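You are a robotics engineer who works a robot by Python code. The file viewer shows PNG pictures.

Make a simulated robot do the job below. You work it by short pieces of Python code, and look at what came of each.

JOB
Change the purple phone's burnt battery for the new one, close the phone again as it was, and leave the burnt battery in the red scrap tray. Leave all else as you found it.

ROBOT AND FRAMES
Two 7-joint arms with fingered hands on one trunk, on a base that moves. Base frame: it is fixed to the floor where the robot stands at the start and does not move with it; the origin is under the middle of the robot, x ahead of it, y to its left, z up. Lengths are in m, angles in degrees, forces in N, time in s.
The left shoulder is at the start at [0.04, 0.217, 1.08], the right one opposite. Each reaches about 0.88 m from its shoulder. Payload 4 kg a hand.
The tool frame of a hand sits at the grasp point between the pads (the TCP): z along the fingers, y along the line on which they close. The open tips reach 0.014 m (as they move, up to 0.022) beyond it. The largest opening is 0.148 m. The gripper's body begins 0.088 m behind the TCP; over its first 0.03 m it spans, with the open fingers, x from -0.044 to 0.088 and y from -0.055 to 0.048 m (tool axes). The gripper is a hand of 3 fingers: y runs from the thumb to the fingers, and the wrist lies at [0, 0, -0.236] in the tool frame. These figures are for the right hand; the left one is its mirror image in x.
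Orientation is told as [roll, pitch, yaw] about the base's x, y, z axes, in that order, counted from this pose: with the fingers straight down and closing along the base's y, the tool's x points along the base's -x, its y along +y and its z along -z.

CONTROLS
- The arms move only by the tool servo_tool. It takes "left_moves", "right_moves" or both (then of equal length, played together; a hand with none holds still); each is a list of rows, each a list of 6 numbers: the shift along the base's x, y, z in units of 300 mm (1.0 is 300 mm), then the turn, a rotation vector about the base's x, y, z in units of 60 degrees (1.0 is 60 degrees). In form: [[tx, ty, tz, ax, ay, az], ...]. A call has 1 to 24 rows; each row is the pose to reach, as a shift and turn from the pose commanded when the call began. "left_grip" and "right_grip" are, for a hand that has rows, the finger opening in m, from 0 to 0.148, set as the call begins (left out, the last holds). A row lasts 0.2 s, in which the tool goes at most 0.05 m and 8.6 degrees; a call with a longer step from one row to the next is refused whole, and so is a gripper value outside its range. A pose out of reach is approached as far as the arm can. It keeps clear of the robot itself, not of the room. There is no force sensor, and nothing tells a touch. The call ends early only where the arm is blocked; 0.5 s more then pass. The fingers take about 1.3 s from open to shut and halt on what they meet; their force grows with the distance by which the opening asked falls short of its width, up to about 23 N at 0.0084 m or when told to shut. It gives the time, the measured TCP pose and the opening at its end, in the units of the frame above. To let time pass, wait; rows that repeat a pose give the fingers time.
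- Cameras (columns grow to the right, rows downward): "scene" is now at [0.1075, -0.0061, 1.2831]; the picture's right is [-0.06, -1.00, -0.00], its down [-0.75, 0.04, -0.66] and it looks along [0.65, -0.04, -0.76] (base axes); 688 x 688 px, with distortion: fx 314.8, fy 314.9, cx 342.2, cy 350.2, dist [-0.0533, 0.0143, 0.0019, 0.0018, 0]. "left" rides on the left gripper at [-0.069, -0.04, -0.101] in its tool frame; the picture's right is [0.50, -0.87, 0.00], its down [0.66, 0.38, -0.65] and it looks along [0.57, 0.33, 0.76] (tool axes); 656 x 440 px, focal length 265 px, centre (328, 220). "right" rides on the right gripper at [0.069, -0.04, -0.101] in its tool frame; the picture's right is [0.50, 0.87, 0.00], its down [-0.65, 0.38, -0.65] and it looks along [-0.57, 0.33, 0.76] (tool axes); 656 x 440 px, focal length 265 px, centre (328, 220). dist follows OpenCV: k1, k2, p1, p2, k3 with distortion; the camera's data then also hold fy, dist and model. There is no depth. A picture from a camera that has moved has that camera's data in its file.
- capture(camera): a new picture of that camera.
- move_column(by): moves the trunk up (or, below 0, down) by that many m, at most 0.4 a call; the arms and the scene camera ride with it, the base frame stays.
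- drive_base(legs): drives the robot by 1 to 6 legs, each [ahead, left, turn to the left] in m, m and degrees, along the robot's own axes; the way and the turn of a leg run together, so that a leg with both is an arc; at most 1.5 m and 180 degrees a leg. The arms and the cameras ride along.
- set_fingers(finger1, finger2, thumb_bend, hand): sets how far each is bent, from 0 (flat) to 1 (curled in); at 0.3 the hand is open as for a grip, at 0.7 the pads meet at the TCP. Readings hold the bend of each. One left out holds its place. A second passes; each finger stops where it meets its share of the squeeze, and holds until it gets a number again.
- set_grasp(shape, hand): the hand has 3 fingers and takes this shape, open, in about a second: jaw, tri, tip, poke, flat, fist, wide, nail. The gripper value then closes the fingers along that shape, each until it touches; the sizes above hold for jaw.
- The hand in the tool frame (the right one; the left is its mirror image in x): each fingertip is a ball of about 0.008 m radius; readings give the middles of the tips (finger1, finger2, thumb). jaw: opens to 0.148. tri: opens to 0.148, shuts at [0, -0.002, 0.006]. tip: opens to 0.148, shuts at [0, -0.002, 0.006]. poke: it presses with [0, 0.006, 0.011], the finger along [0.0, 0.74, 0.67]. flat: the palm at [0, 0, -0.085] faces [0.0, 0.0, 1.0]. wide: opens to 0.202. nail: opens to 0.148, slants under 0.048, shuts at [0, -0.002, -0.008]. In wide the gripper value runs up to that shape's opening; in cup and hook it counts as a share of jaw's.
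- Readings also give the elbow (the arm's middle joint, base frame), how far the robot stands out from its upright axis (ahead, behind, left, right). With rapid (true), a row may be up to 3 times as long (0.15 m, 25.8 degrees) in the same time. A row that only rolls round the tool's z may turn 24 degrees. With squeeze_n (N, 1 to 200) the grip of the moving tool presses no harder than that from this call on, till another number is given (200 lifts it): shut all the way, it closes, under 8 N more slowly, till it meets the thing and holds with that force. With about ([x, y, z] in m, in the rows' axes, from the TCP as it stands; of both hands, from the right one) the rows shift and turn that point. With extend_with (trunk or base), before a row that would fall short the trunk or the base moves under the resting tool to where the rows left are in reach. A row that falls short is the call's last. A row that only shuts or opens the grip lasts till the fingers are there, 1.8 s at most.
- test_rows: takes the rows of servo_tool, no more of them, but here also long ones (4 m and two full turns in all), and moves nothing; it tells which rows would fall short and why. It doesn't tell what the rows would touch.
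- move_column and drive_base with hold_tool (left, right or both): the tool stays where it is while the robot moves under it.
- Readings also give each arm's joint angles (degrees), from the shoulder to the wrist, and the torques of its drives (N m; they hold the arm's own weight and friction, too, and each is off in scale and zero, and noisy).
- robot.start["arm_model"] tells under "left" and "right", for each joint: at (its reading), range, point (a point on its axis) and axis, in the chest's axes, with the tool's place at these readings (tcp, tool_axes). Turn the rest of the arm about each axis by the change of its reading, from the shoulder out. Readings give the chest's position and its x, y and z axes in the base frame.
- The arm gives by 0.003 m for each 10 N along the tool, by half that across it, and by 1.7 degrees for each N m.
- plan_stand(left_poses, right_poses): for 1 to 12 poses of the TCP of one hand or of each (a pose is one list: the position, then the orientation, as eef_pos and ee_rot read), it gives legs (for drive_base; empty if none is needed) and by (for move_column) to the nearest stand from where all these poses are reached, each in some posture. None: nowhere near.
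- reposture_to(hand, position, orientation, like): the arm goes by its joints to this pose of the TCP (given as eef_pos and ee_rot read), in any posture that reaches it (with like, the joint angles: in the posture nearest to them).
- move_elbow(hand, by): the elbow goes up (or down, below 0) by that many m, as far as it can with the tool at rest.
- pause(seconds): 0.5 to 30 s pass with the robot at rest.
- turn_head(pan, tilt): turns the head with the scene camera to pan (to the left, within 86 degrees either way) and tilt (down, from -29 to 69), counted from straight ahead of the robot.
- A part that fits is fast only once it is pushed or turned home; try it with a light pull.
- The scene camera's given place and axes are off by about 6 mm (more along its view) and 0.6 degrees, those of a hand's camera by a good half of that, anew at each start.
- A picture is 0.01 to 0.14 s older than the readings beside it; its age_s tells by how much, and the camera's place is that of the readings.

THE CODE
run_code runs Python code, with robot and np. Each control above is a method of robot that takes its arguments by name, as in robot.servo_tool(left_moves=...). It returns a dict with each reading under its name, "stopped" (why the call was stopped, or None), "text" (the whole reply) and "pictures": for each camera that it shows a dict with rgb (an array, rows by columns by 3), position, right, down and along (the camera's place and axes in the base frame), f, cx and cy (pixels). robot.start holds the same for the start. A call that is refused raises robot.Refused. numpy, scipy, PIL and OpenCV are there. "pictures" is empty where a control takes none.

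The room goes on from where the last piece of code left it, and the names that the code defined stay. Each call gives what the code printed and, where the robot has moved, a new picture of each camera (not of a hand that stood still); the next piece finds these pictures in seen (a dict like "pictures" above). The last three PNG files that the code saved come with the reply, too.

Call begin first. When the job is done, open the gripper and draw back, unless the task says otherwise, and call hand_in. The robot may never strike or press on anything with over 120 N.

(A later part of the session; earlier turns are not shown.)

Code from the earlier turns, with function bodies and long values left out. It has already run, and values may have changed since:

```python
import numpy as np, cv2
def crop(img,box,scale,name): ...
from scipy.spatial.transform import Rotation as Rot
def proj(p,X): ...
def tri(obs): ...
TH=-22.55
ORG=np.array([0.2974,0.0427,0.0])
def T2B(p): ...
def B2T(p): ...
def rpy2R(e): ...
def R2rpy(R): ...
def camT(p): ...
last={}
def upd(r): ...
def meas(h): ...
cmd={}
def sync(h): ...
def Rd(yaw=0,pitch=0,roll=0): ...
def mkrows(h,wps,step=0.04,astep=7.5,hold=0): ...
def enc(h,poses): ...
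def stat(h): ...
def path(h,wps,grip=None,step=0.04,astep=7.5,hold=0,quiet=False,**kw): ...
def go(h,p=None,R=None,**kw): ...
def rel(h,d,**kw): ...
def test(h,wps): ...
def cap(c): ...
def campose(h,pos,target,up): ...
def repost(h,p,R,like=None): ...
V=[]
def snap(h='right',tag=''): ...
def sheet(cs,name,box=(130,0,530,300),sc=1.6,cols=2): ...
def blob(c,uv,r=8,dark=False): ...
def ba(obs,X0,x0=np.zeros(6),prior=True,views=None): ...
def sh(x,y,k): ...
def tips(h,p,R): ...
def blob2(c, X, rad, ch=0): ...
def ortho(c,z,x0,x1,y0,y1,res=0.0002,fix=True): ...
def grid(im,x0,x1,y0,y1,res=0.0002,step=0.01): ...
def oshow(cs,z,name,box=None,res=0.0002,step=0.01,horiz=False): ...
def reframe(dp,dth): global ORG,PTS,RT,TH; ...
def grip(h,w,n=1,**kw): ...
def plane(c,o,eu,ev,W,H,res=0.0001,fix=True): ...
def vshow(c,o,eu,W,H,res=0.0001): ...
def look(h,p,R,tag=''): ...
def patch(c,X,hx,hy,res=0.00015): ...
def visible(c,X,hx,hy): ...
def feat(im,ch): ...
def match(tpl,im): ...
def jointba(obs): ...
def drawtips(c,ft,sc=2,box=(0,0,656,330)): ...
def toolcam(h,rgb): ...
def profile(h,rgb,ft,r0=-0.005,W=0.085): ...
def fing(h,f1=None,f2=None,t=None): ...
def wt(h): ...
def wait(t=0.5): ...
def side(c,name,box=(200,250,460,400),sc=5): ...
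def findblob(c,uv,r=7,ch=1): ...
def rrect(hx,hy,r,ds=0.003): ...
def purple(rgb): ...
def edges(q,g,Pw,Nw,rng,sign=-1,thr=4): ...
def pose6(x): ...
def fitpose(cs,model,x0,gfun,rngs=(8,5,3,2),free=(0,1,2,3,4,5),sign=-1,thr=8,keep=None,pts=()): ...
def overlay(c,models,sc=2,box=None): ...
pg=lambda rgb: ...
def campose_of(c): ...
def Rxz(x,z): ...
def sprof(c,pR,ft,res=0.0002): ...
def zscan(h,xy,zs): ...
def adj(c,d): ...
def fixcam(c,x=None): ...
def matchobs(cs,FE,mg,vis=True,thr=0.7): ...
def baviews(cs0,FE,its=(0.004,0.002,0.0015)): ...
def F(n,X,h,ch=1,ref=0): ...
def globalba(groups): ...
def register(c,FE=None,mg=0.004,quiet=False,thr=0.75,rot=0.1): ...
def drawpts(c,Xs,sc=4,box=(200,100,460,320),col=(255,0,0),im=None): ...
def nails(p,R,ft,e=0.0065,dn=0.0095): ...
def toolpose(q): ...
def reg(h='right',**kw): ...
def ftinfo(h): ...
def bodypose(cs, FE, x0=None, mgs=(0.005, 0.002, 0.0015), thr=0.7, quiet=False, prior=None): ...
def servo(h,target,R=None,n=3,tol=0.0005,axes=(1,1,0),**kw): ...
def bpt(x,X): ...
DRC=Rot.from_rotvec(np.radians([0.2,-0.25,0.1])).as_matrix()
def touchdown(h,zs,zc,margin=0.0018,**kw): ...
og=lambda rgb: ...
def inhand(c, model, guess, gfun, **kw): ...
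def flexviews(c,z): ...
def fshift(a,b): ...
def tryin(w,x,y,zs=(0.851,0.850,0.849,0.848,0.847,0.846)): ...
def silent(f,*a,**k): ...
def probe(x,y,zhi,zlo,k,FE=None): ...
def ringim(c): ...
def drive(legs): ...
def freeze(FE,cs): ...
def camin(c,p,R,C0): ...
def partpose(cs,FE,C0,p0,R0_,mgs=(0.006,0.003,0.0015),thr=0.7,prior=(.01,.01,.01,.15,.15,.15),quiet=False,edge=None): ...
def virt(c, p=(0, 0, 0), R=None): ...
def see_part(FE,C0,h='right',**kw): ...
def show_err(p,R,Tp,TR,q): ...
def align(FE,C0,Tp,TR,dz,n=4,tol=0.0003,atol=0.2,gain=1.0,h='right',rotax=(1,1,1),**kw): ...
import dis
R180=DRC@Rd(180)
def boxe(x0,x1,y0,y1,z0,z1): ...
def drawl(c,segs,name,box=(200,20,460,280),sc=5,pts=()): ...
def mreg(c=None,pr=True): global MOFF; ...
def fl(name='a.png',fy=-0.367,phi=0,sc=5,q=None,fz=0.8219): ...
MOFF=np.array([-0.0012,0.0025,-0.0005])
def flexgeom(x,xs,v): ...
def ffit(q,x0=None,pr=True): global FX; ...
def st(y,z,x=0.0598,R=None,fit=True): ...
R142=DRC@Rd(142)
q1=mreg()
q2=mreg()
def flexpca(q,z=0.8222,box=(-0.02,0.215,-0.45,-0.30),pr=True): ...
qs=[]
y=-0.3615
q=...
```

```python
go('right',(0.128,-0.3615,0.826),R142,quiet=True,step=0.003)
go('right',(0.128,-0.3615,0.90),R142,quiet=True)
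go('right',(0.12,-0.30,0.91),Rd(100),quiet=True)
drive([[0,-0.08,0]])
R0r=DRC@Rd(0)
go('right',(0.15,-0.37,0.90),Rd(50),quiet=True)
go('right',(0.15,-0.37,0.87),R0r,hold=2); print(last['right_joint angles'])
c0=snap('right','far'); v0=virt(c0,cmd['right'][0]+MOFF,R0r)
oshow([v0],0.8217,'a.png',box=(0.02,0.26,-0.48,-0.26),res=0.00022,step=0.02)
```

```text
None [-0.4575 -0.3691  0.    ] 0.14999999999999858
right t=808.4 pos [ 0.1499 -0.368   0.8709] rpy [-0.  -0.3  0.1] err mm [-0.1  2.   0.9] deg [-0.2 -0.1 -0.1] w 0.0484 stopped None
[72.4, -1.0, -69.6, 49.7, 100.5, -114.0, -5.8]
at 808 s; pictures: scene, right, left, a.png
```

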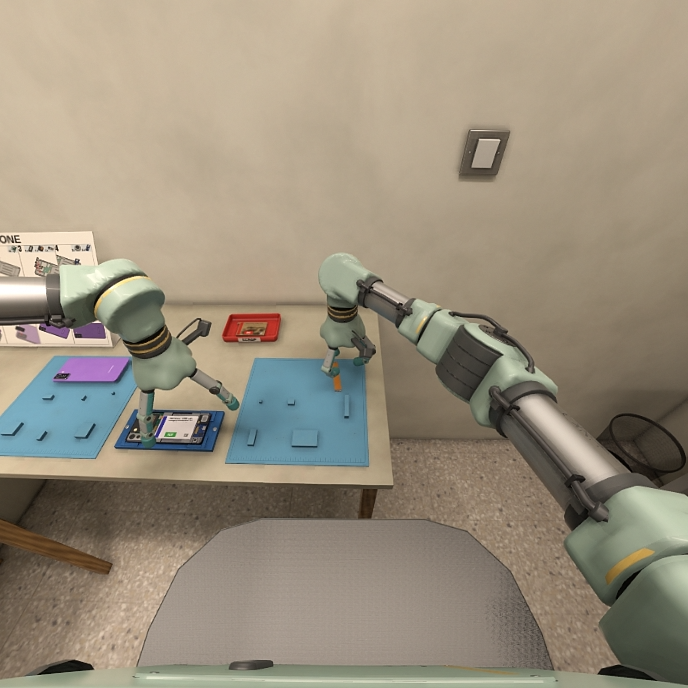

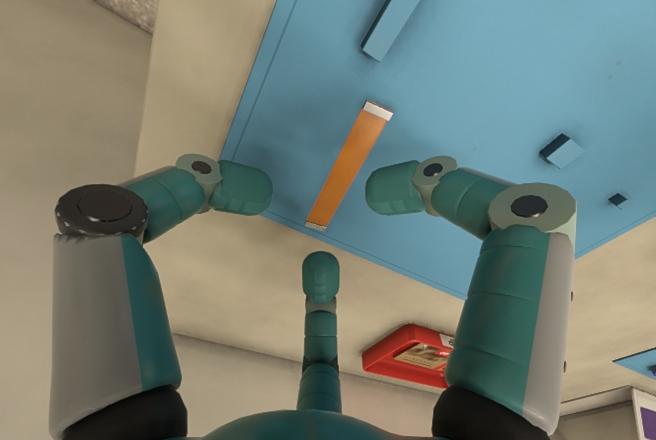

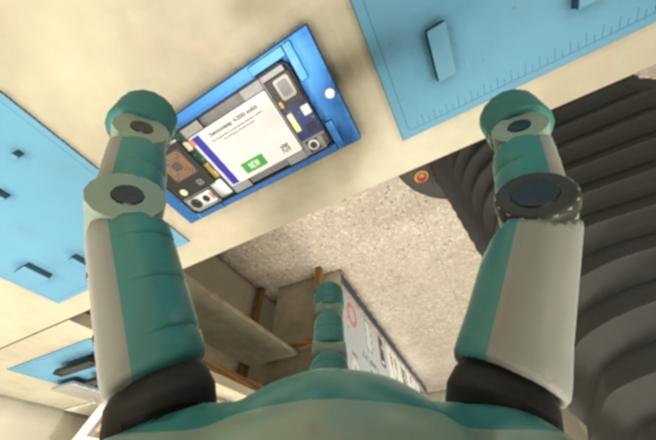

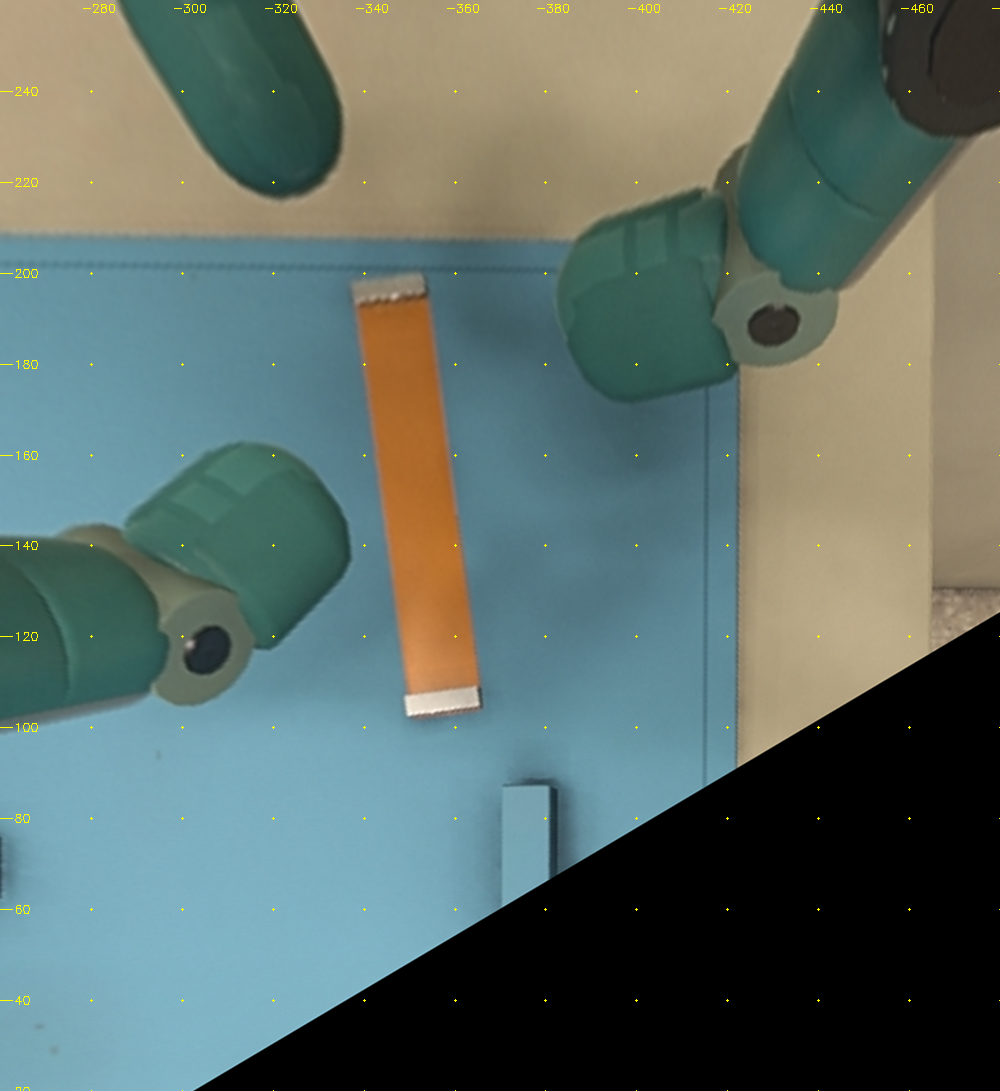

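```python
def matedge(q,xs=(0.10,0.17)):
    res=0.0002; box=(xs[0],xs[1],-0.432,-0.408); im=ortho(q,0.8217,*box,res).astype(float); g=(im[...,0]-im[...,2])/(im.sum(2)+1)
    ys=[]
    for row in g[::5]:
        d=row[6:]-row[:-6]; i=np.argmax(d)
        if d[i]>0.12 and row[max(i-5,0)]<-0.06 and row[min(i+12,len(row)-1)]>0.04: w=np.clip(d-0.7*d[i],0,None); ys.append(box[3]-((np.arange(len(d))*w).sum()/w.sum()+3)*res)
    return (np.median(ys),len(ys)) if ys else (None,0)
def vq(xs=(0.09,0.20),pr=True,upd_=True):
    global MOFF
    c=snap('right','far'); v=virt(c,cmd['right'][0]+MOFF,cmd['right'][1]); ye,n=matedge(v,xs)
    if n>8 and upd_: MOFF=MOFF+[0,-0.4205-ye,0]; v=virt(c,cmd['right'][0]+MOFF,cmd['right'][1])
    v['tcp']=cmd['right'][0]+MOFF; v['R']=cmd['right'][1]
    if pr: print('cmd',np.round(cmd['right'][0]*1e3,1),'tcp',np.round(v['tcp']*1e3,1),'n',n,'meas z %.1f'%(meas('right')[0][2]*1e3))
    return v
MOFF=np.array([-0.0008,0.004,0.0])
go('right',(0.151,-0.347,0.85),R0r,quiet=True); go('right',(0.151,-0.347,0.832),R0r,quiet=True,hold=2,step=0.006); q=vq(); flexpca(q,box=(0.08,0.215,-0.45,-0.30))
for z in (0.826,0.824,0.823,0.822):
    go('right',(0.151,-0.347,z),R0r,quiet=True,hold=1,step=0.003); q=vq(); flexpca(q,box=(0.08,0.215,-0.45,-0.30))
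oshow([q],0.8222,'a.png',box=(0.06,0.22,-0.44,-0.31),res=0.0002,horiz=True)
```

```text
cmd [ 151. -347.  832.] tcp [ 150.2 -342.7  832. ] n 70 meas z 829.4
  flex centre [ 154.5 -349.3] len 88.5 wid 15.8 yaw 7.6 ends [ 110.7 -355.1] [ 198.4 -343.4]
cmd [ 151. -347.  826.] tcp [ 150.2 -343.   826. ] n 66 meas z 826.0
  flex centre [ 153.1 -349.8] len 87.7 wid 15.6 yaw 7.7 ends [ 109.6 -355.7] [ 196.5 -344. ]
cmd [ 151. -347.  824.] tcp [ 150.2 -343.1  824. ] n 65 meas z 824.8
  flex centre [ 152.  -350.5] len 87.0 wid 15.5 yaw 7.6 ends [ 108.9 -356.3] [ 195.2 -344.7]
cmd [ 151. -347.  823.] tcp [ 150.2 -342.7  823. ] n 65 meas z 823.4
  flex centre [ 152.5 -350.5] len 87.0 wid 15.5 yaw 7.7 ends [ 109.4 -356.3] [ 195.6 -344.7]
cmd [ 151. -347.  822.] tcp [ 150.2 -342.9  822. ] n 64 meas z 823.0
  flex centre [ 151.8 -351. ] len 86.3 wid 15.4 yaw 7.6 ends [ 109.  -356.7] [ 194.6 -345.3]
at 813 s; pictures: scene, right, a.png
```

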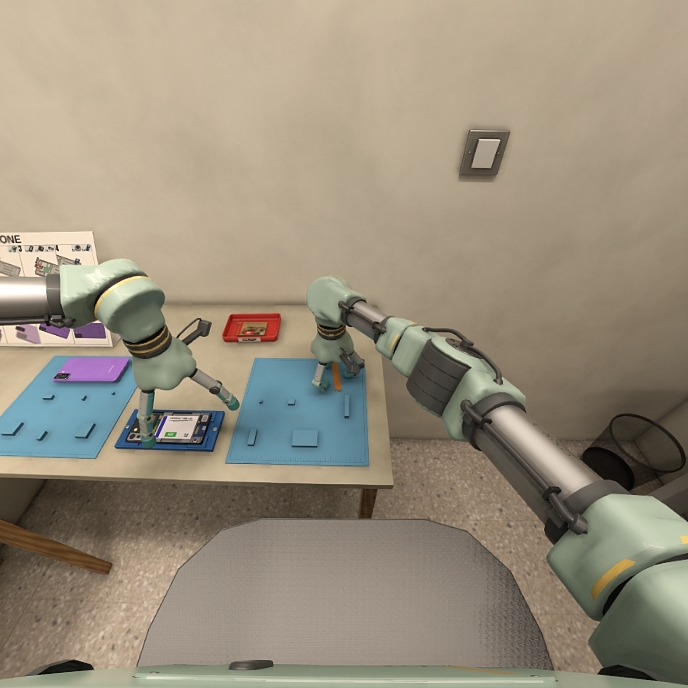

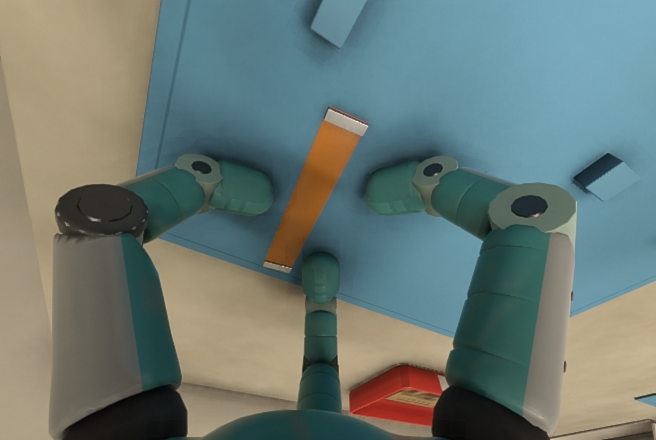

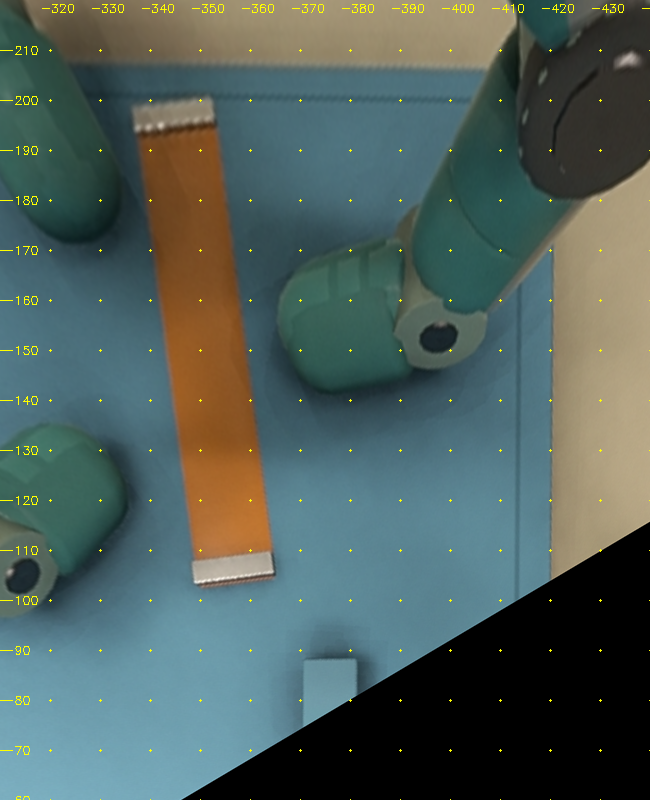

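```python
MOFF[2]=0.0008
FB=(0.08,0.215,-0.45,-0.30)
for y in (-0.353,-0.359,-0.365,-0.375):
    go('right',(0.151,y,0.8222),R0r,quiet=True,hold=1,step=0.003); q=vq(); C,ang,L=flexpca(q,box=FB); print('   rel',round((C[1]-q['tcp'][1])*1e3,1))
oshow([q],0.8222,'a.png',box=(0.06,0.22,-0.44,-0.31),res=0.0002,horiz=True)
```

```text
cmd [ 151.  -353.   822.2] tcp [ 150.2 -348.4  823. ] n 63 meas z 822.9
  flex centre [ 152.4 -350.3] len 87.2 wid 15.5 yaw 7.7 ends [ 109.2 -356.1] [ 195.6 -344.4]
   rel -1.9
cmd [ 151.  -359.   822.2] tcp [ 150.2 -354.1  823. ] n 60 meas z 823.5
  flex centre [ 153.  -354.4] len 87.5 wid 15.6 yaw 4.8 ends [ 109.4 -358.1] [ 196.5 -350.7]
   rel -0.3
cmd [ 151.  -365.   822.2] tcp [ 150.2 -361.1  823. ] n 56 meas z 823.1
  flex centre [ 154.4 -360.1] len 87.3 wid 15.6 yaw 2.0 ends [ 110.7 -361.7] [ 198.  -358.6]
   rel 0.9
cmd [ 151.  -375.   822.2] tcp [ 150.2 -369.6  823. ] n 78 meas z 824.2
  flex centre [ 152.8 -366.3] len 87.1 wid 15.5 yaw 3.5 ends [ 109.3 -368.9] [ 196.3 -363.7]
   rel 3.3
at 817 s; pictures: scene, right, a.png
```

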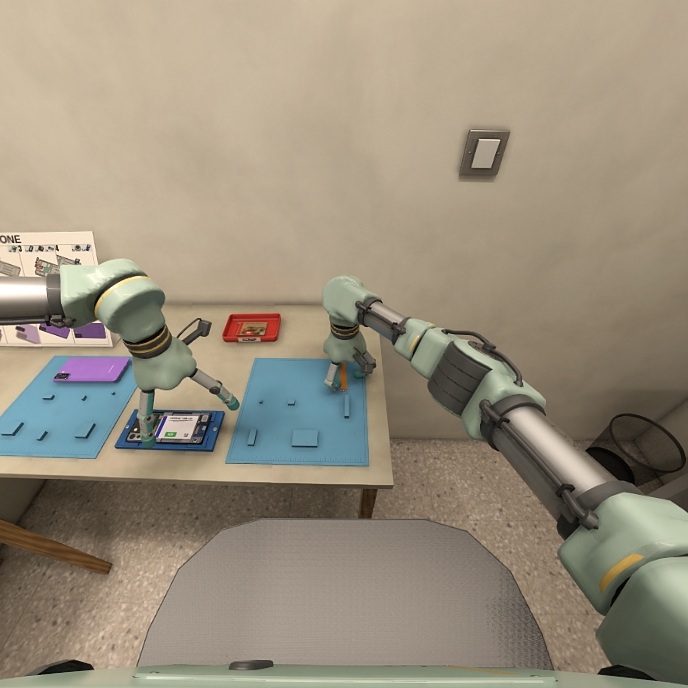

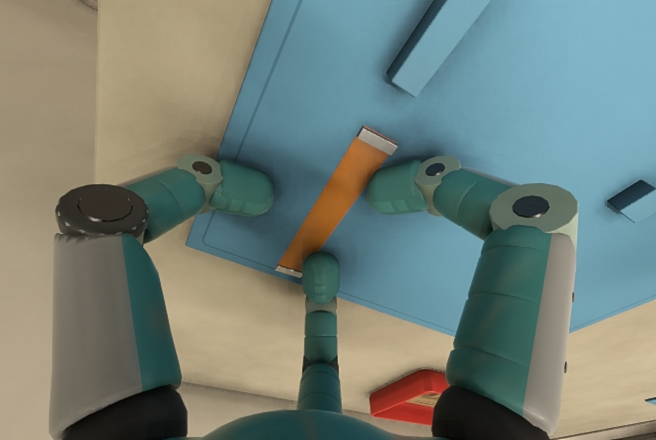

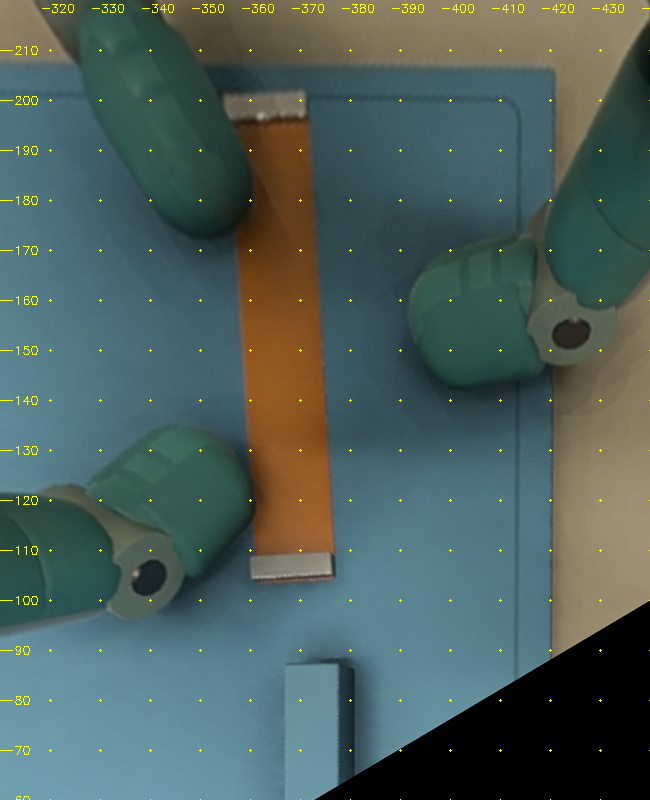

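```python
crop(q['rgb'],(240,110,440,300),6,'b.png')
for y in (-0.378,-0.381):
    go('right',(0.151,y,0.8218),R0r,quiet=True,hold=1,step=0.002); q=vq(); C,ang,L=flexpca(q,box=FB); print('   rel',round((C[1]-q['tcp'][1])*1e3,1)); ftinfo('right')
crop(q['rgb'],(240,110,440,300),6,'a.png')
```

```text
cmd [ 151.  -378.   821.8] tcp [ 150.2 -373.3  822.6] n 84 meas z 824.1
  flex centre [ 153.  -368.9] len 86.8 wid 15.4 yaw 6.0 ends [ 109.8 -373.5] [ 196.2 -364.4]
   rel 4.4
 r [32.7 31.8 31.4] zt [-7.5 -7.8 -7.7] w 0.0488 [0.61, 0.61, 0.49]
cmd [ 151.  -381.   821.8] tcp [ 150.2 -376.8  822.6] n 87 meas z 823.1
  flex centre [ 153.5 -372. ] len 86.3 wid 15.4 yaw 9.3 ends [ 110.9 -378.9] [ 196.1 -365. ]
   rel 4.9
 r [30.5 31.8 31.4] zt [-8.  -7.8 -7.7] w 0.0482 [0.61, 0.61, 0.49]
at 819 s; pictures: scene, right, b.png, a.png
```

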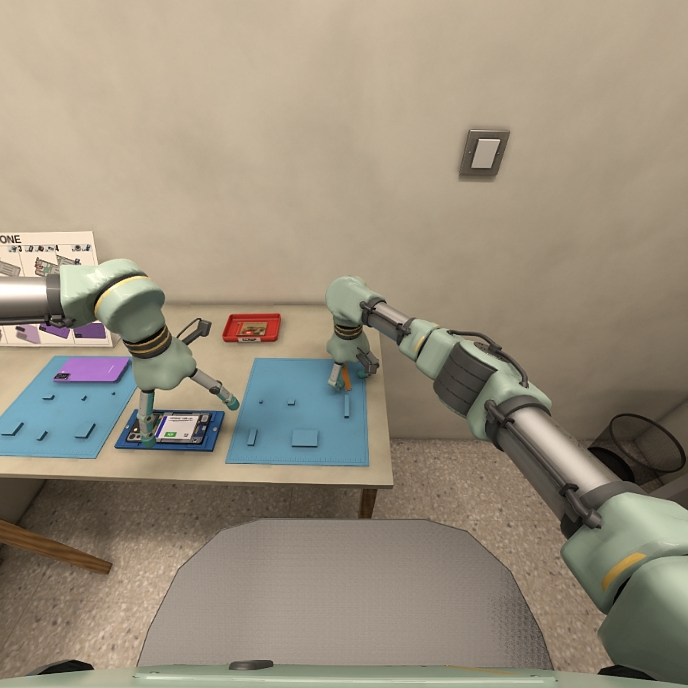

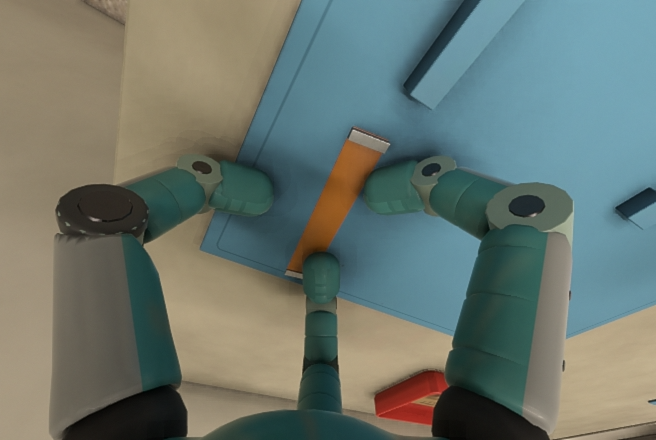

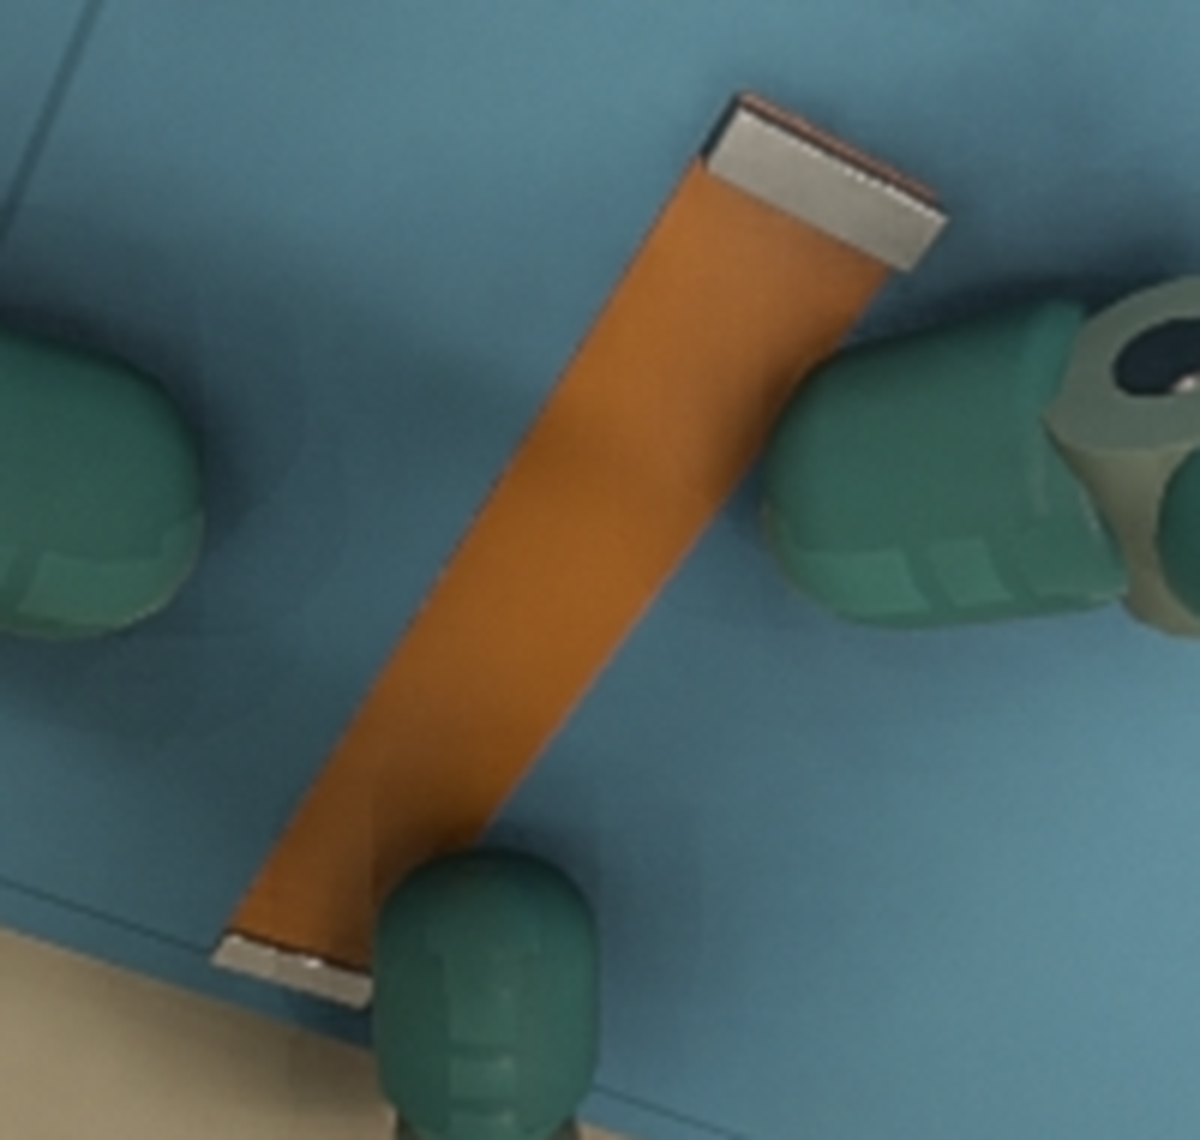

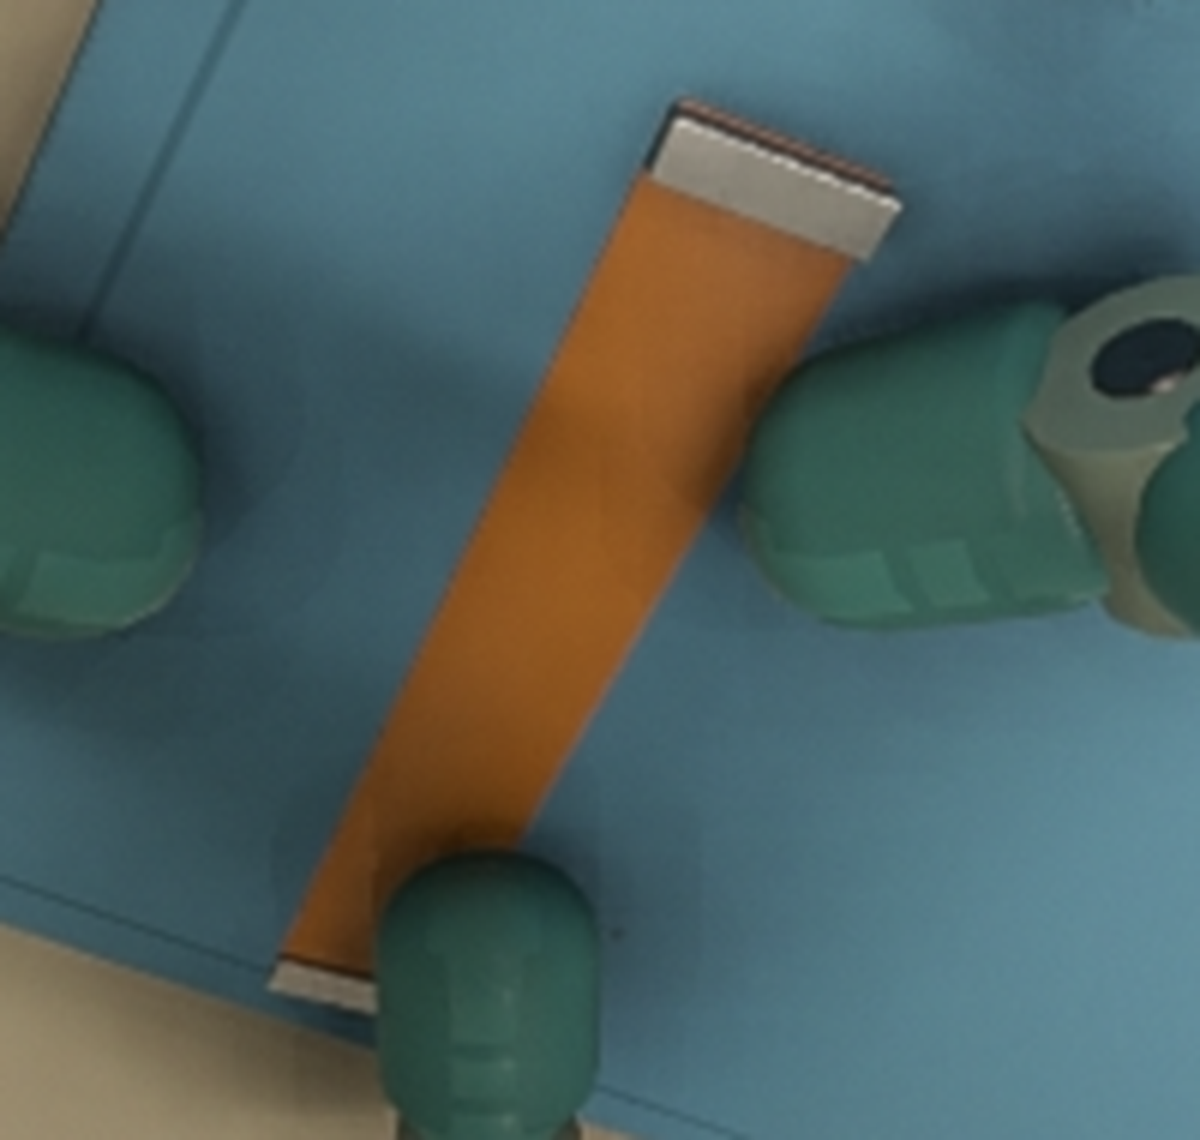

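```python
go('right',(0.151,-0.380,0.827),R0r,quiet=True,step=0.003)
go('right',(0.151,-0.380,0.87),R0r,quiet=True)
go('right',(0.153,-0.390,0.87),Rd(90),quiet=True)
RT=Rot.from_rotvec([np.radians(-1.5),0,0]).as_matrix()@R180   # thumb side (+y) a little lower
go('right',(0.153,-0.390,0.86),RT,quiet=True); print(last['right_joint angles'])
go('right',(0.153,-0.388,0.834),RT,hold=2,step=0.008); print(last['right_joint angles']); MOFF[2]=0
q=vq(); C,ang,L=flexpca(q,box=FB); print(np.round(nails(q['tcp'],q['R'],last['right_fingertips'],0.0054,0.0093)*1e3,1))
oshow([q],0.8222,'a.png',box=(0.06,0.22,-0.47,-0.31),res=0.0002,horiz=True)
```

```text
[73.2, 2.4, -70.8, 55.6, 101.4, -116.5, -2.0]
right t=828.4 pos [-0.0009  0.4384 -0.8971] rpy [179.1   1.6  21.7] err mm [ -153.9   826.4 -1731.1] deg [  33.9 -175.3    3.9] w 0.0483 stopped None
[75.4, 3.2, -70.7, 57.6, 105.2, -119.7, 0.8]
cmd [ 153. -388.  834.] tcp [ 152.2 -379.4  834. ] n 22 meas z -897.1
  flex centre [ 180.9 -375.7] len 51.6 wid 9.4 yaw 8.7 ends [ 155.5 -379.6] [ 206.4 -371.8]
[[ 174.3 -392.1  833.7]
 [ 129.8 -392.6  832.6]
 [ 152.1 -353.4  831.8]]
at 828 s; pictures: scene, right, a.png
```

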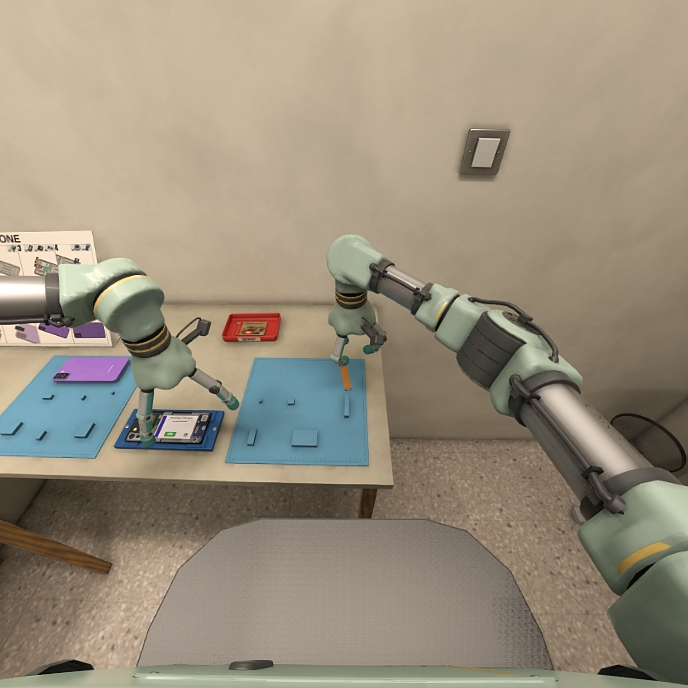

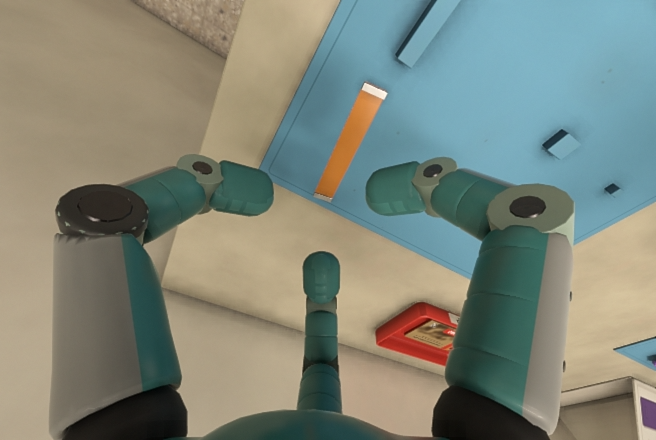

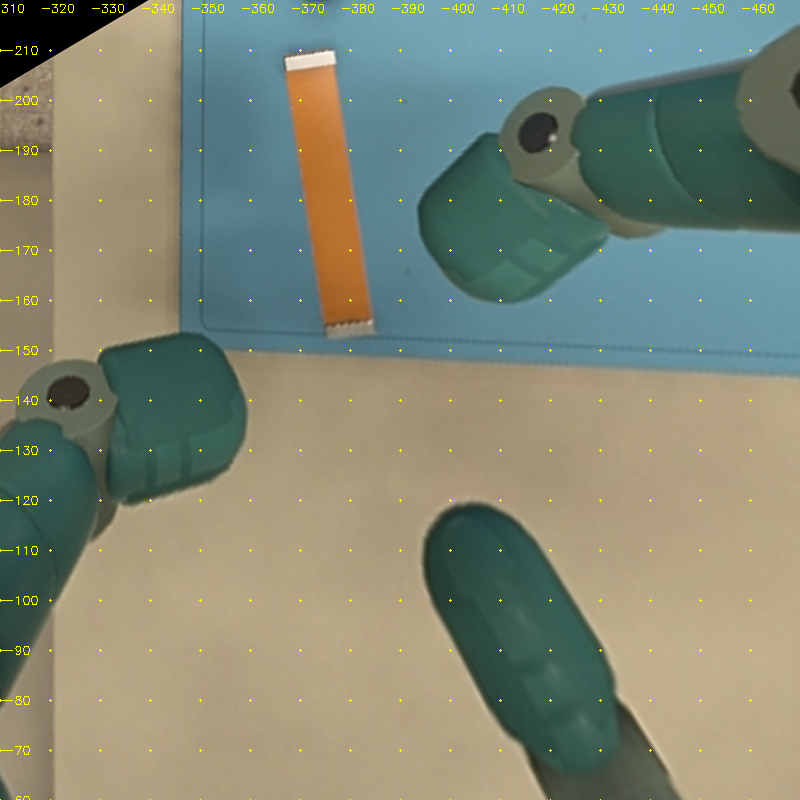

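```python
import types
print(TH,ORG)
used={}
def names(co):
    s=set(i.argval for i in dis.get_instructions(co) if i.opname=='LOAD_GLOBAL')
    for k_ in co.co_consts:
        if isinstance(k_,types.CodeType): s|=names(k_)
    return s
for n_,f_ in list(globals().items()):
    if isinstance(f_,types.FunctionType) and f_.__globals__ is globals():
        for g_ in names(f_.__code__):
            if g_ in globals() and not callable(globals()[g_]) and not isinstance(globals()[g_],types.ModuleType): used.setdefault(g_,[]).append(n_)
print({k_:v_[:5] for k_,v_ in used.items()})
print(last['right_eef_pos'],last['right_ee_rot'])
```

```text
-21.75 [ 0.7375 -0.1314  0.    ]
{'ORG': ['T2B', 'B2T'], 'RT': ['T2B', 'B2T', 'camT', 'meas', 'enc'], 'R0': ['rpy2R', 'R2rpy'], 'last': ['upd', 'meas', 'stat', 'repost', 'tips'], 'cmd': ['sync', 'mkrows', 'enc', 'stat', 'path'], 'robot': ['path', 'test', 'cap', 'repost', 'look'], 'CAM': ['campose', 'drawtips', 'toolcam', 'campose_of', 'toolpose'], 'V': ['snap', 'ba', 'reframe', 'jointba', 'globalba'], 'BOX': ['oshow'], 'TH': ['reframe', 'drive'], 'PTS': ['reframe'], 'FE': ['jointba'], 'CAL': ['jointba', '_fix', 'globalba', 'toolpose'], 'STATIC': ['register'], 'O': ['bpt'], 'SB': ['tryin', 'probe'], 'INH': ['see_part', 'show_err'], 'MOFF': ['mreg', 'vq'], 'MATF': ['mreg'], 'FX': ['ffit'], 'R180': ['st']}
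[0.7334, -0.5493, 0.9068] [-2.0, -2.3, -21.6]
at 828 s; pictures: none, as the robot has not moved
```

```python
RT=Rot.from_euler('z',TH,degrees=True).as_matrix(); V.pop(); sync('right'); stat('right'); stat('left')
MOFF=np.array([-0.0008,0.004,0.0])
Rth=Rot.from_rotvec([np.radians(-1.5),0,0]).as_matrix()@R180
go('right',(0.153,-0.390,0.89),Rd(90),quiet=True)
go('right',(0.153,-0.390,0.87),Rth); print(last['right_joint angles'])
go('right',(0.153,-0.388,0.836),Rth,hold=2,step=0.008); print(last['right_joint angles'])
q=vq(); C,ang,L=flexpca(q,box=FB); print(np.round(nails(q['tcp'],q['R'],last['right_fingertips'],0.0054,0.0093)*1e3,1))
oshow([q],0.8222,'a.png',box=(0.06,0.22,-0.47,-0.31),res=0.0002,horiz=True)
```

```text
right t=828.4 pos [ 0.1511 -0.3897  0.9068] rpy [-2.  -2.3  0.2] err mm [0. 0. 0.] deg [0. 0. 0.] w 0.0483 stopped None
left t=828.4 pos [-0.0184 -0.087   0.9467] rpy [-0.2  0.   0.7] err mm [-0.1  0.3 -0.8] deg [0. 0. 0.] w 0.1479 stopped None
right t=834.2 pos [ 0.1548 -0.3901  0.8723] rpy [  1.3   0.2 166.4] err mm [ 1.8 -0.1  2.3] deg [  0.    0.  -13.7] w 0.0483 stopped None
[67.2, -2.2, -53.7, 50.2, 91.7, -126.1, -171.3]
right t=834.7 pos [ 0.1535 -0.3901  0.8705] rpy [  1.3   0.2 166.4] err mm [ 0.5 -2.1 34.5] deg [  0.    0.  -13.8] w 0.0483 stopped None
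[66.9, -2.0, -53.8, 50.5, 91.5, -125.8, -171.3]
cmd [ 153. -388.  836.] tcp [ 152.2 -393.2  836. ] n 25 meas z 870.5
  flex centre [ 165.8 -372. ] len 67.3 wid 11.9 yaw 23.0 ends [ 134.9 -385.2] [ 196.8 -358.9]
[[ 174.3 -405.9  835.7]
 [ 129.8 -406.4  834.6]
 [ 152.1 -367.2  833.8]]
at 835 s; pictures: scene, right, a.png
```

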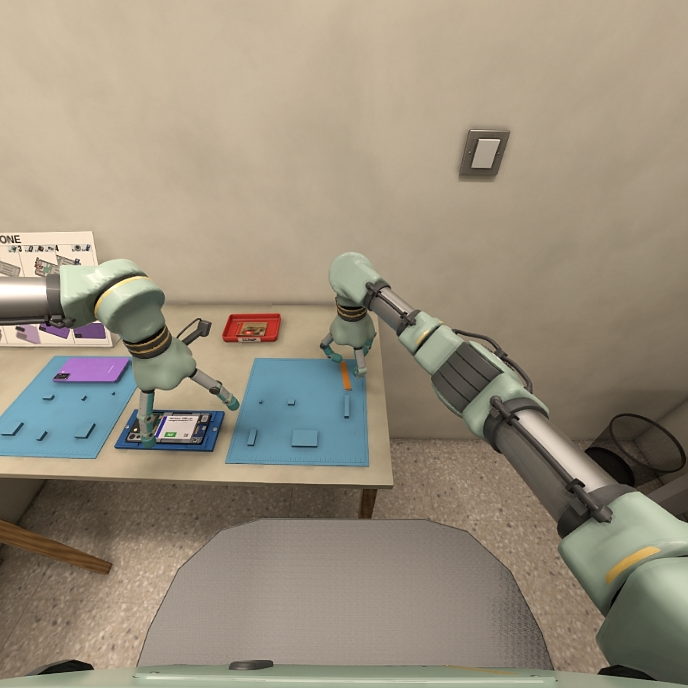

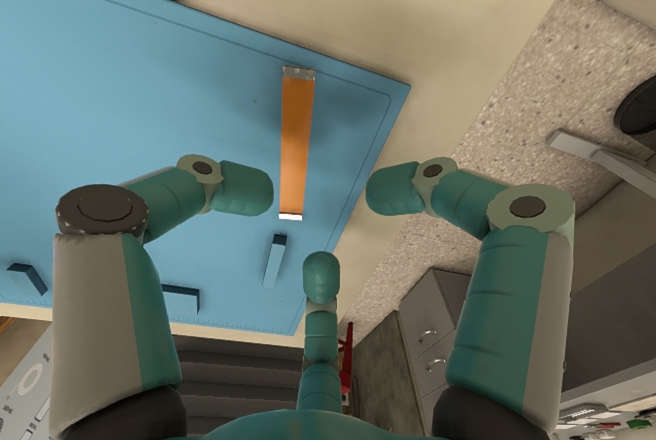

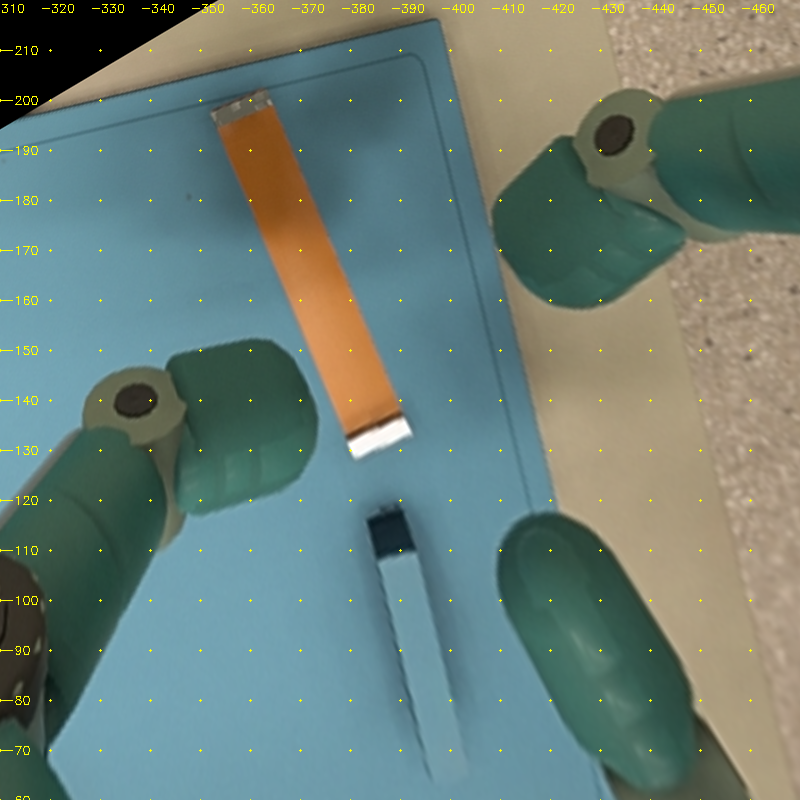

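```python
V.pop(); sync('right'); MOFF=np.array([-0.0008,0.004,0.0])
R60=DRC@Rd(60); Rp=Rot.from_rotvec([np.radians(-1.5),0,0]).as_matrix()@R60
go('right',(0.153,-0.388,0.875),Rd(110),quiet=True)
go('right',(0.153,-0.388,0.865),Rp); print(last['right_joint angles'])
go('right',(0.153,-0.388,0.836),Rp,hold=2,step=0.008)
q=vq(); C,ang,L=flexpca(q,box=FB); print(np.round(nails(q['tcp'],q['R'],last['right_fingertips'],0.0054,0.0093)*1e3,1))
oshow([q],0.8222,'a.png',box=(0.06,0.22,-0.47,-0.31),res=0.0002,horiz=True)
```

```text
right t=838.6 pos [ 0.1522 -0.3885  0.8633] rpy [-0.7  1.3 59.8] err mm [-0.8 -0.5 -1.7] deg [-0.2  0.3 -0.3] w 0.0483 stopped None
[67.6, -1.6, -57.2, 50.2, 92.8, -123.2, -65.2]
right t=839.8 pos [ 0.1524 -0.3904  0.8346] rpy [-0.7  1.3 60. ] err mm [-0.6 -2.4 -1.4] deg [-0.2  0.3 -0.1] w 0.0483 stopped None
cmd [ 153. -388.  836.] tcp [ 152.2 -386.6  836. ] n 110 meas z 834.6
  flex centre [ 153.4 -370.6] len 87.7 wid 15.7 yaw 9.8 ends [ 110.2 -378. ] [ 196.6 -363.2]
[[ 130.2 -399.5  835.5]
 [ 152.  -360.7  833.8]
 [ 174.8 -399.6  834.8]]
at 840 s; pictures: scene, right, a.png
```

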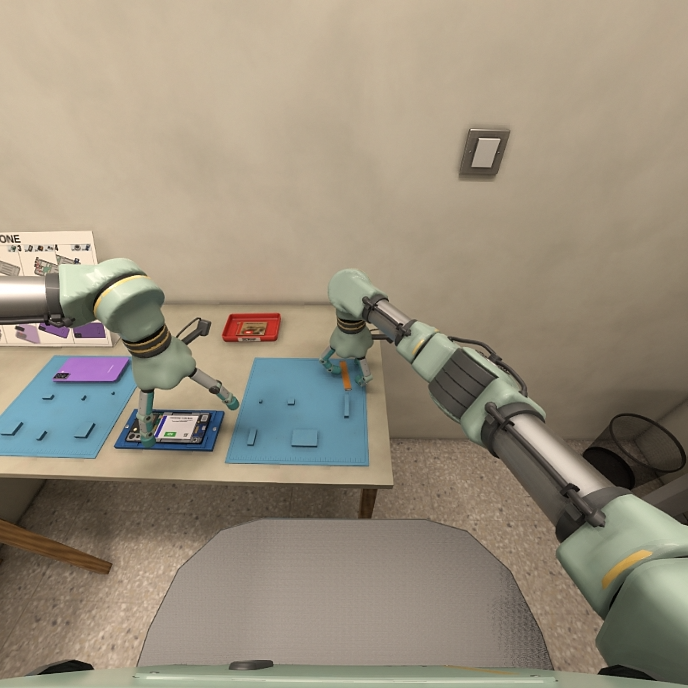

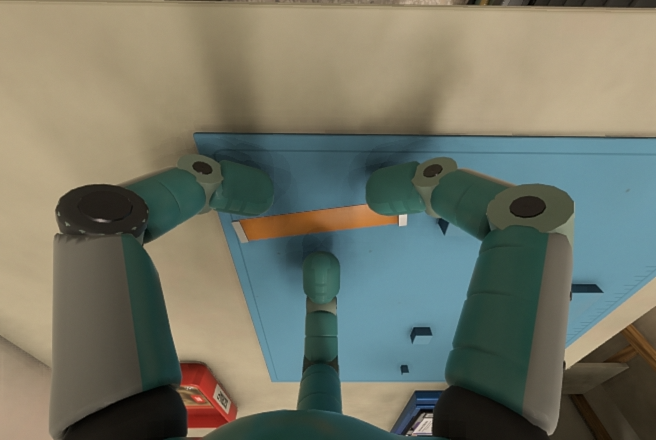

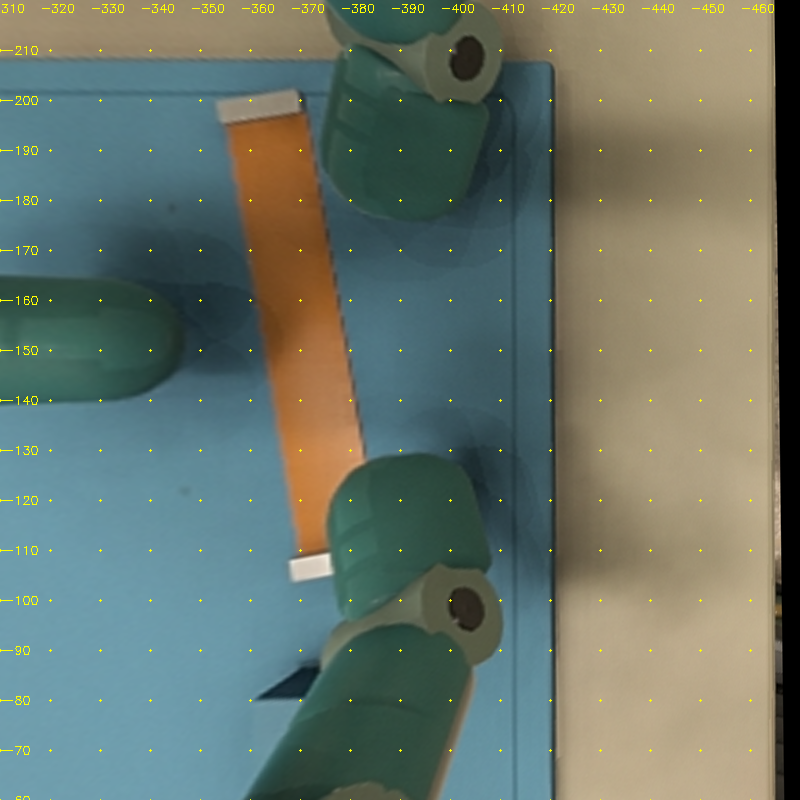

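```python
px=0.156
go('right',(px,-0.384,0.829),Rp,quiet=True,step=0.004)
for z in (0.825,0.8235,0.8225):
    go('right',(px,-0.384,z),Rp,quiet=True,hold=1,step=0.002); q=vq(); flexpca(q,box=FB)
for y in (-0.389,-0.393,-0.398):
    go('right',(px,y,0.8225),Rp,quiet=True,hold=1,step=0.002); q=vq(); C,ang,L=flexpca(q,box=FB); print('   rel',round((C[1]-q['tcp'][1])*1e3,1)); 
ftinfo('right')
oshow([q],0.8222,'a.png',box=(0.06,0.22,-0.47,-0.31),res=0.0002,horiz=True)
```

```text
cmd [ 156. -384.  825.] tcp [ 155.2 -380.7  825. ] n 110 meas z 822.8
  flex centre [ 153.9 -370. ] len 88.6 wid 15.9 yaw 9.6 ends [ 110.3 -377.4] [ 197.6 -362.6]
cmd [ 156.  -384.   823.5] tcp [ 155.2 -380.6  823.5] n 110 meas z 822.4
  flex centre [ 153.4 -370.6] len 87.7 wid 15.7 yaw 9.6 ends [ 110.2 -377.9] [ 196.7 -363.3]
cmd [ 156.  -384.   822.5] tcp [ 155.2 -379.9  822.5] n 110 meas z 823.5
  flex centre [ 153.5 -370.9] len 87.2 wid 15.7 yaw 9.5 ends [ 110.4 -378.1] [ 196.5 -363.7]
cmd [ 156.  -389.   822.5] tcp [ 155.2 -383.4  822.5] n 110 meas z 823.3
  flex centre [ 153.2 -371.5] len 86.2 wid 15.4 yaw 9.4 ends [ 110.7 -378.5] [ 195.8 -364.4]
   rel 12.0
cmd [ 156.  -393.   822.5] tcp [ 155.2 -386.9  822.5] n 110 meas z 823.0
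  flex centre [ 152.8 -371.1] len 86.9 wid 15.5 yaw 9.3 ends [ 109.9 -378.1] [ 195.7 -364. ]
   rel 15.8
cmd [ 156.  -398.   822.5] tcp [ 155.2 -391.8  822.5] n 83 meas z 823.5
  flex centre [ 152.5 -375. ] len 86.6 wid 15.5 yaw 8.0 ends [ 109.6 -381.1] [ 195.4 -369. ]
   rel 16.7
 r [32.2 31.9 31.4] zt [-7.5 -7.7 -7.7] w 0.0482 [0.61, 0.61, 0.49]
at 847 s; pictures: scene, right, a.png
```

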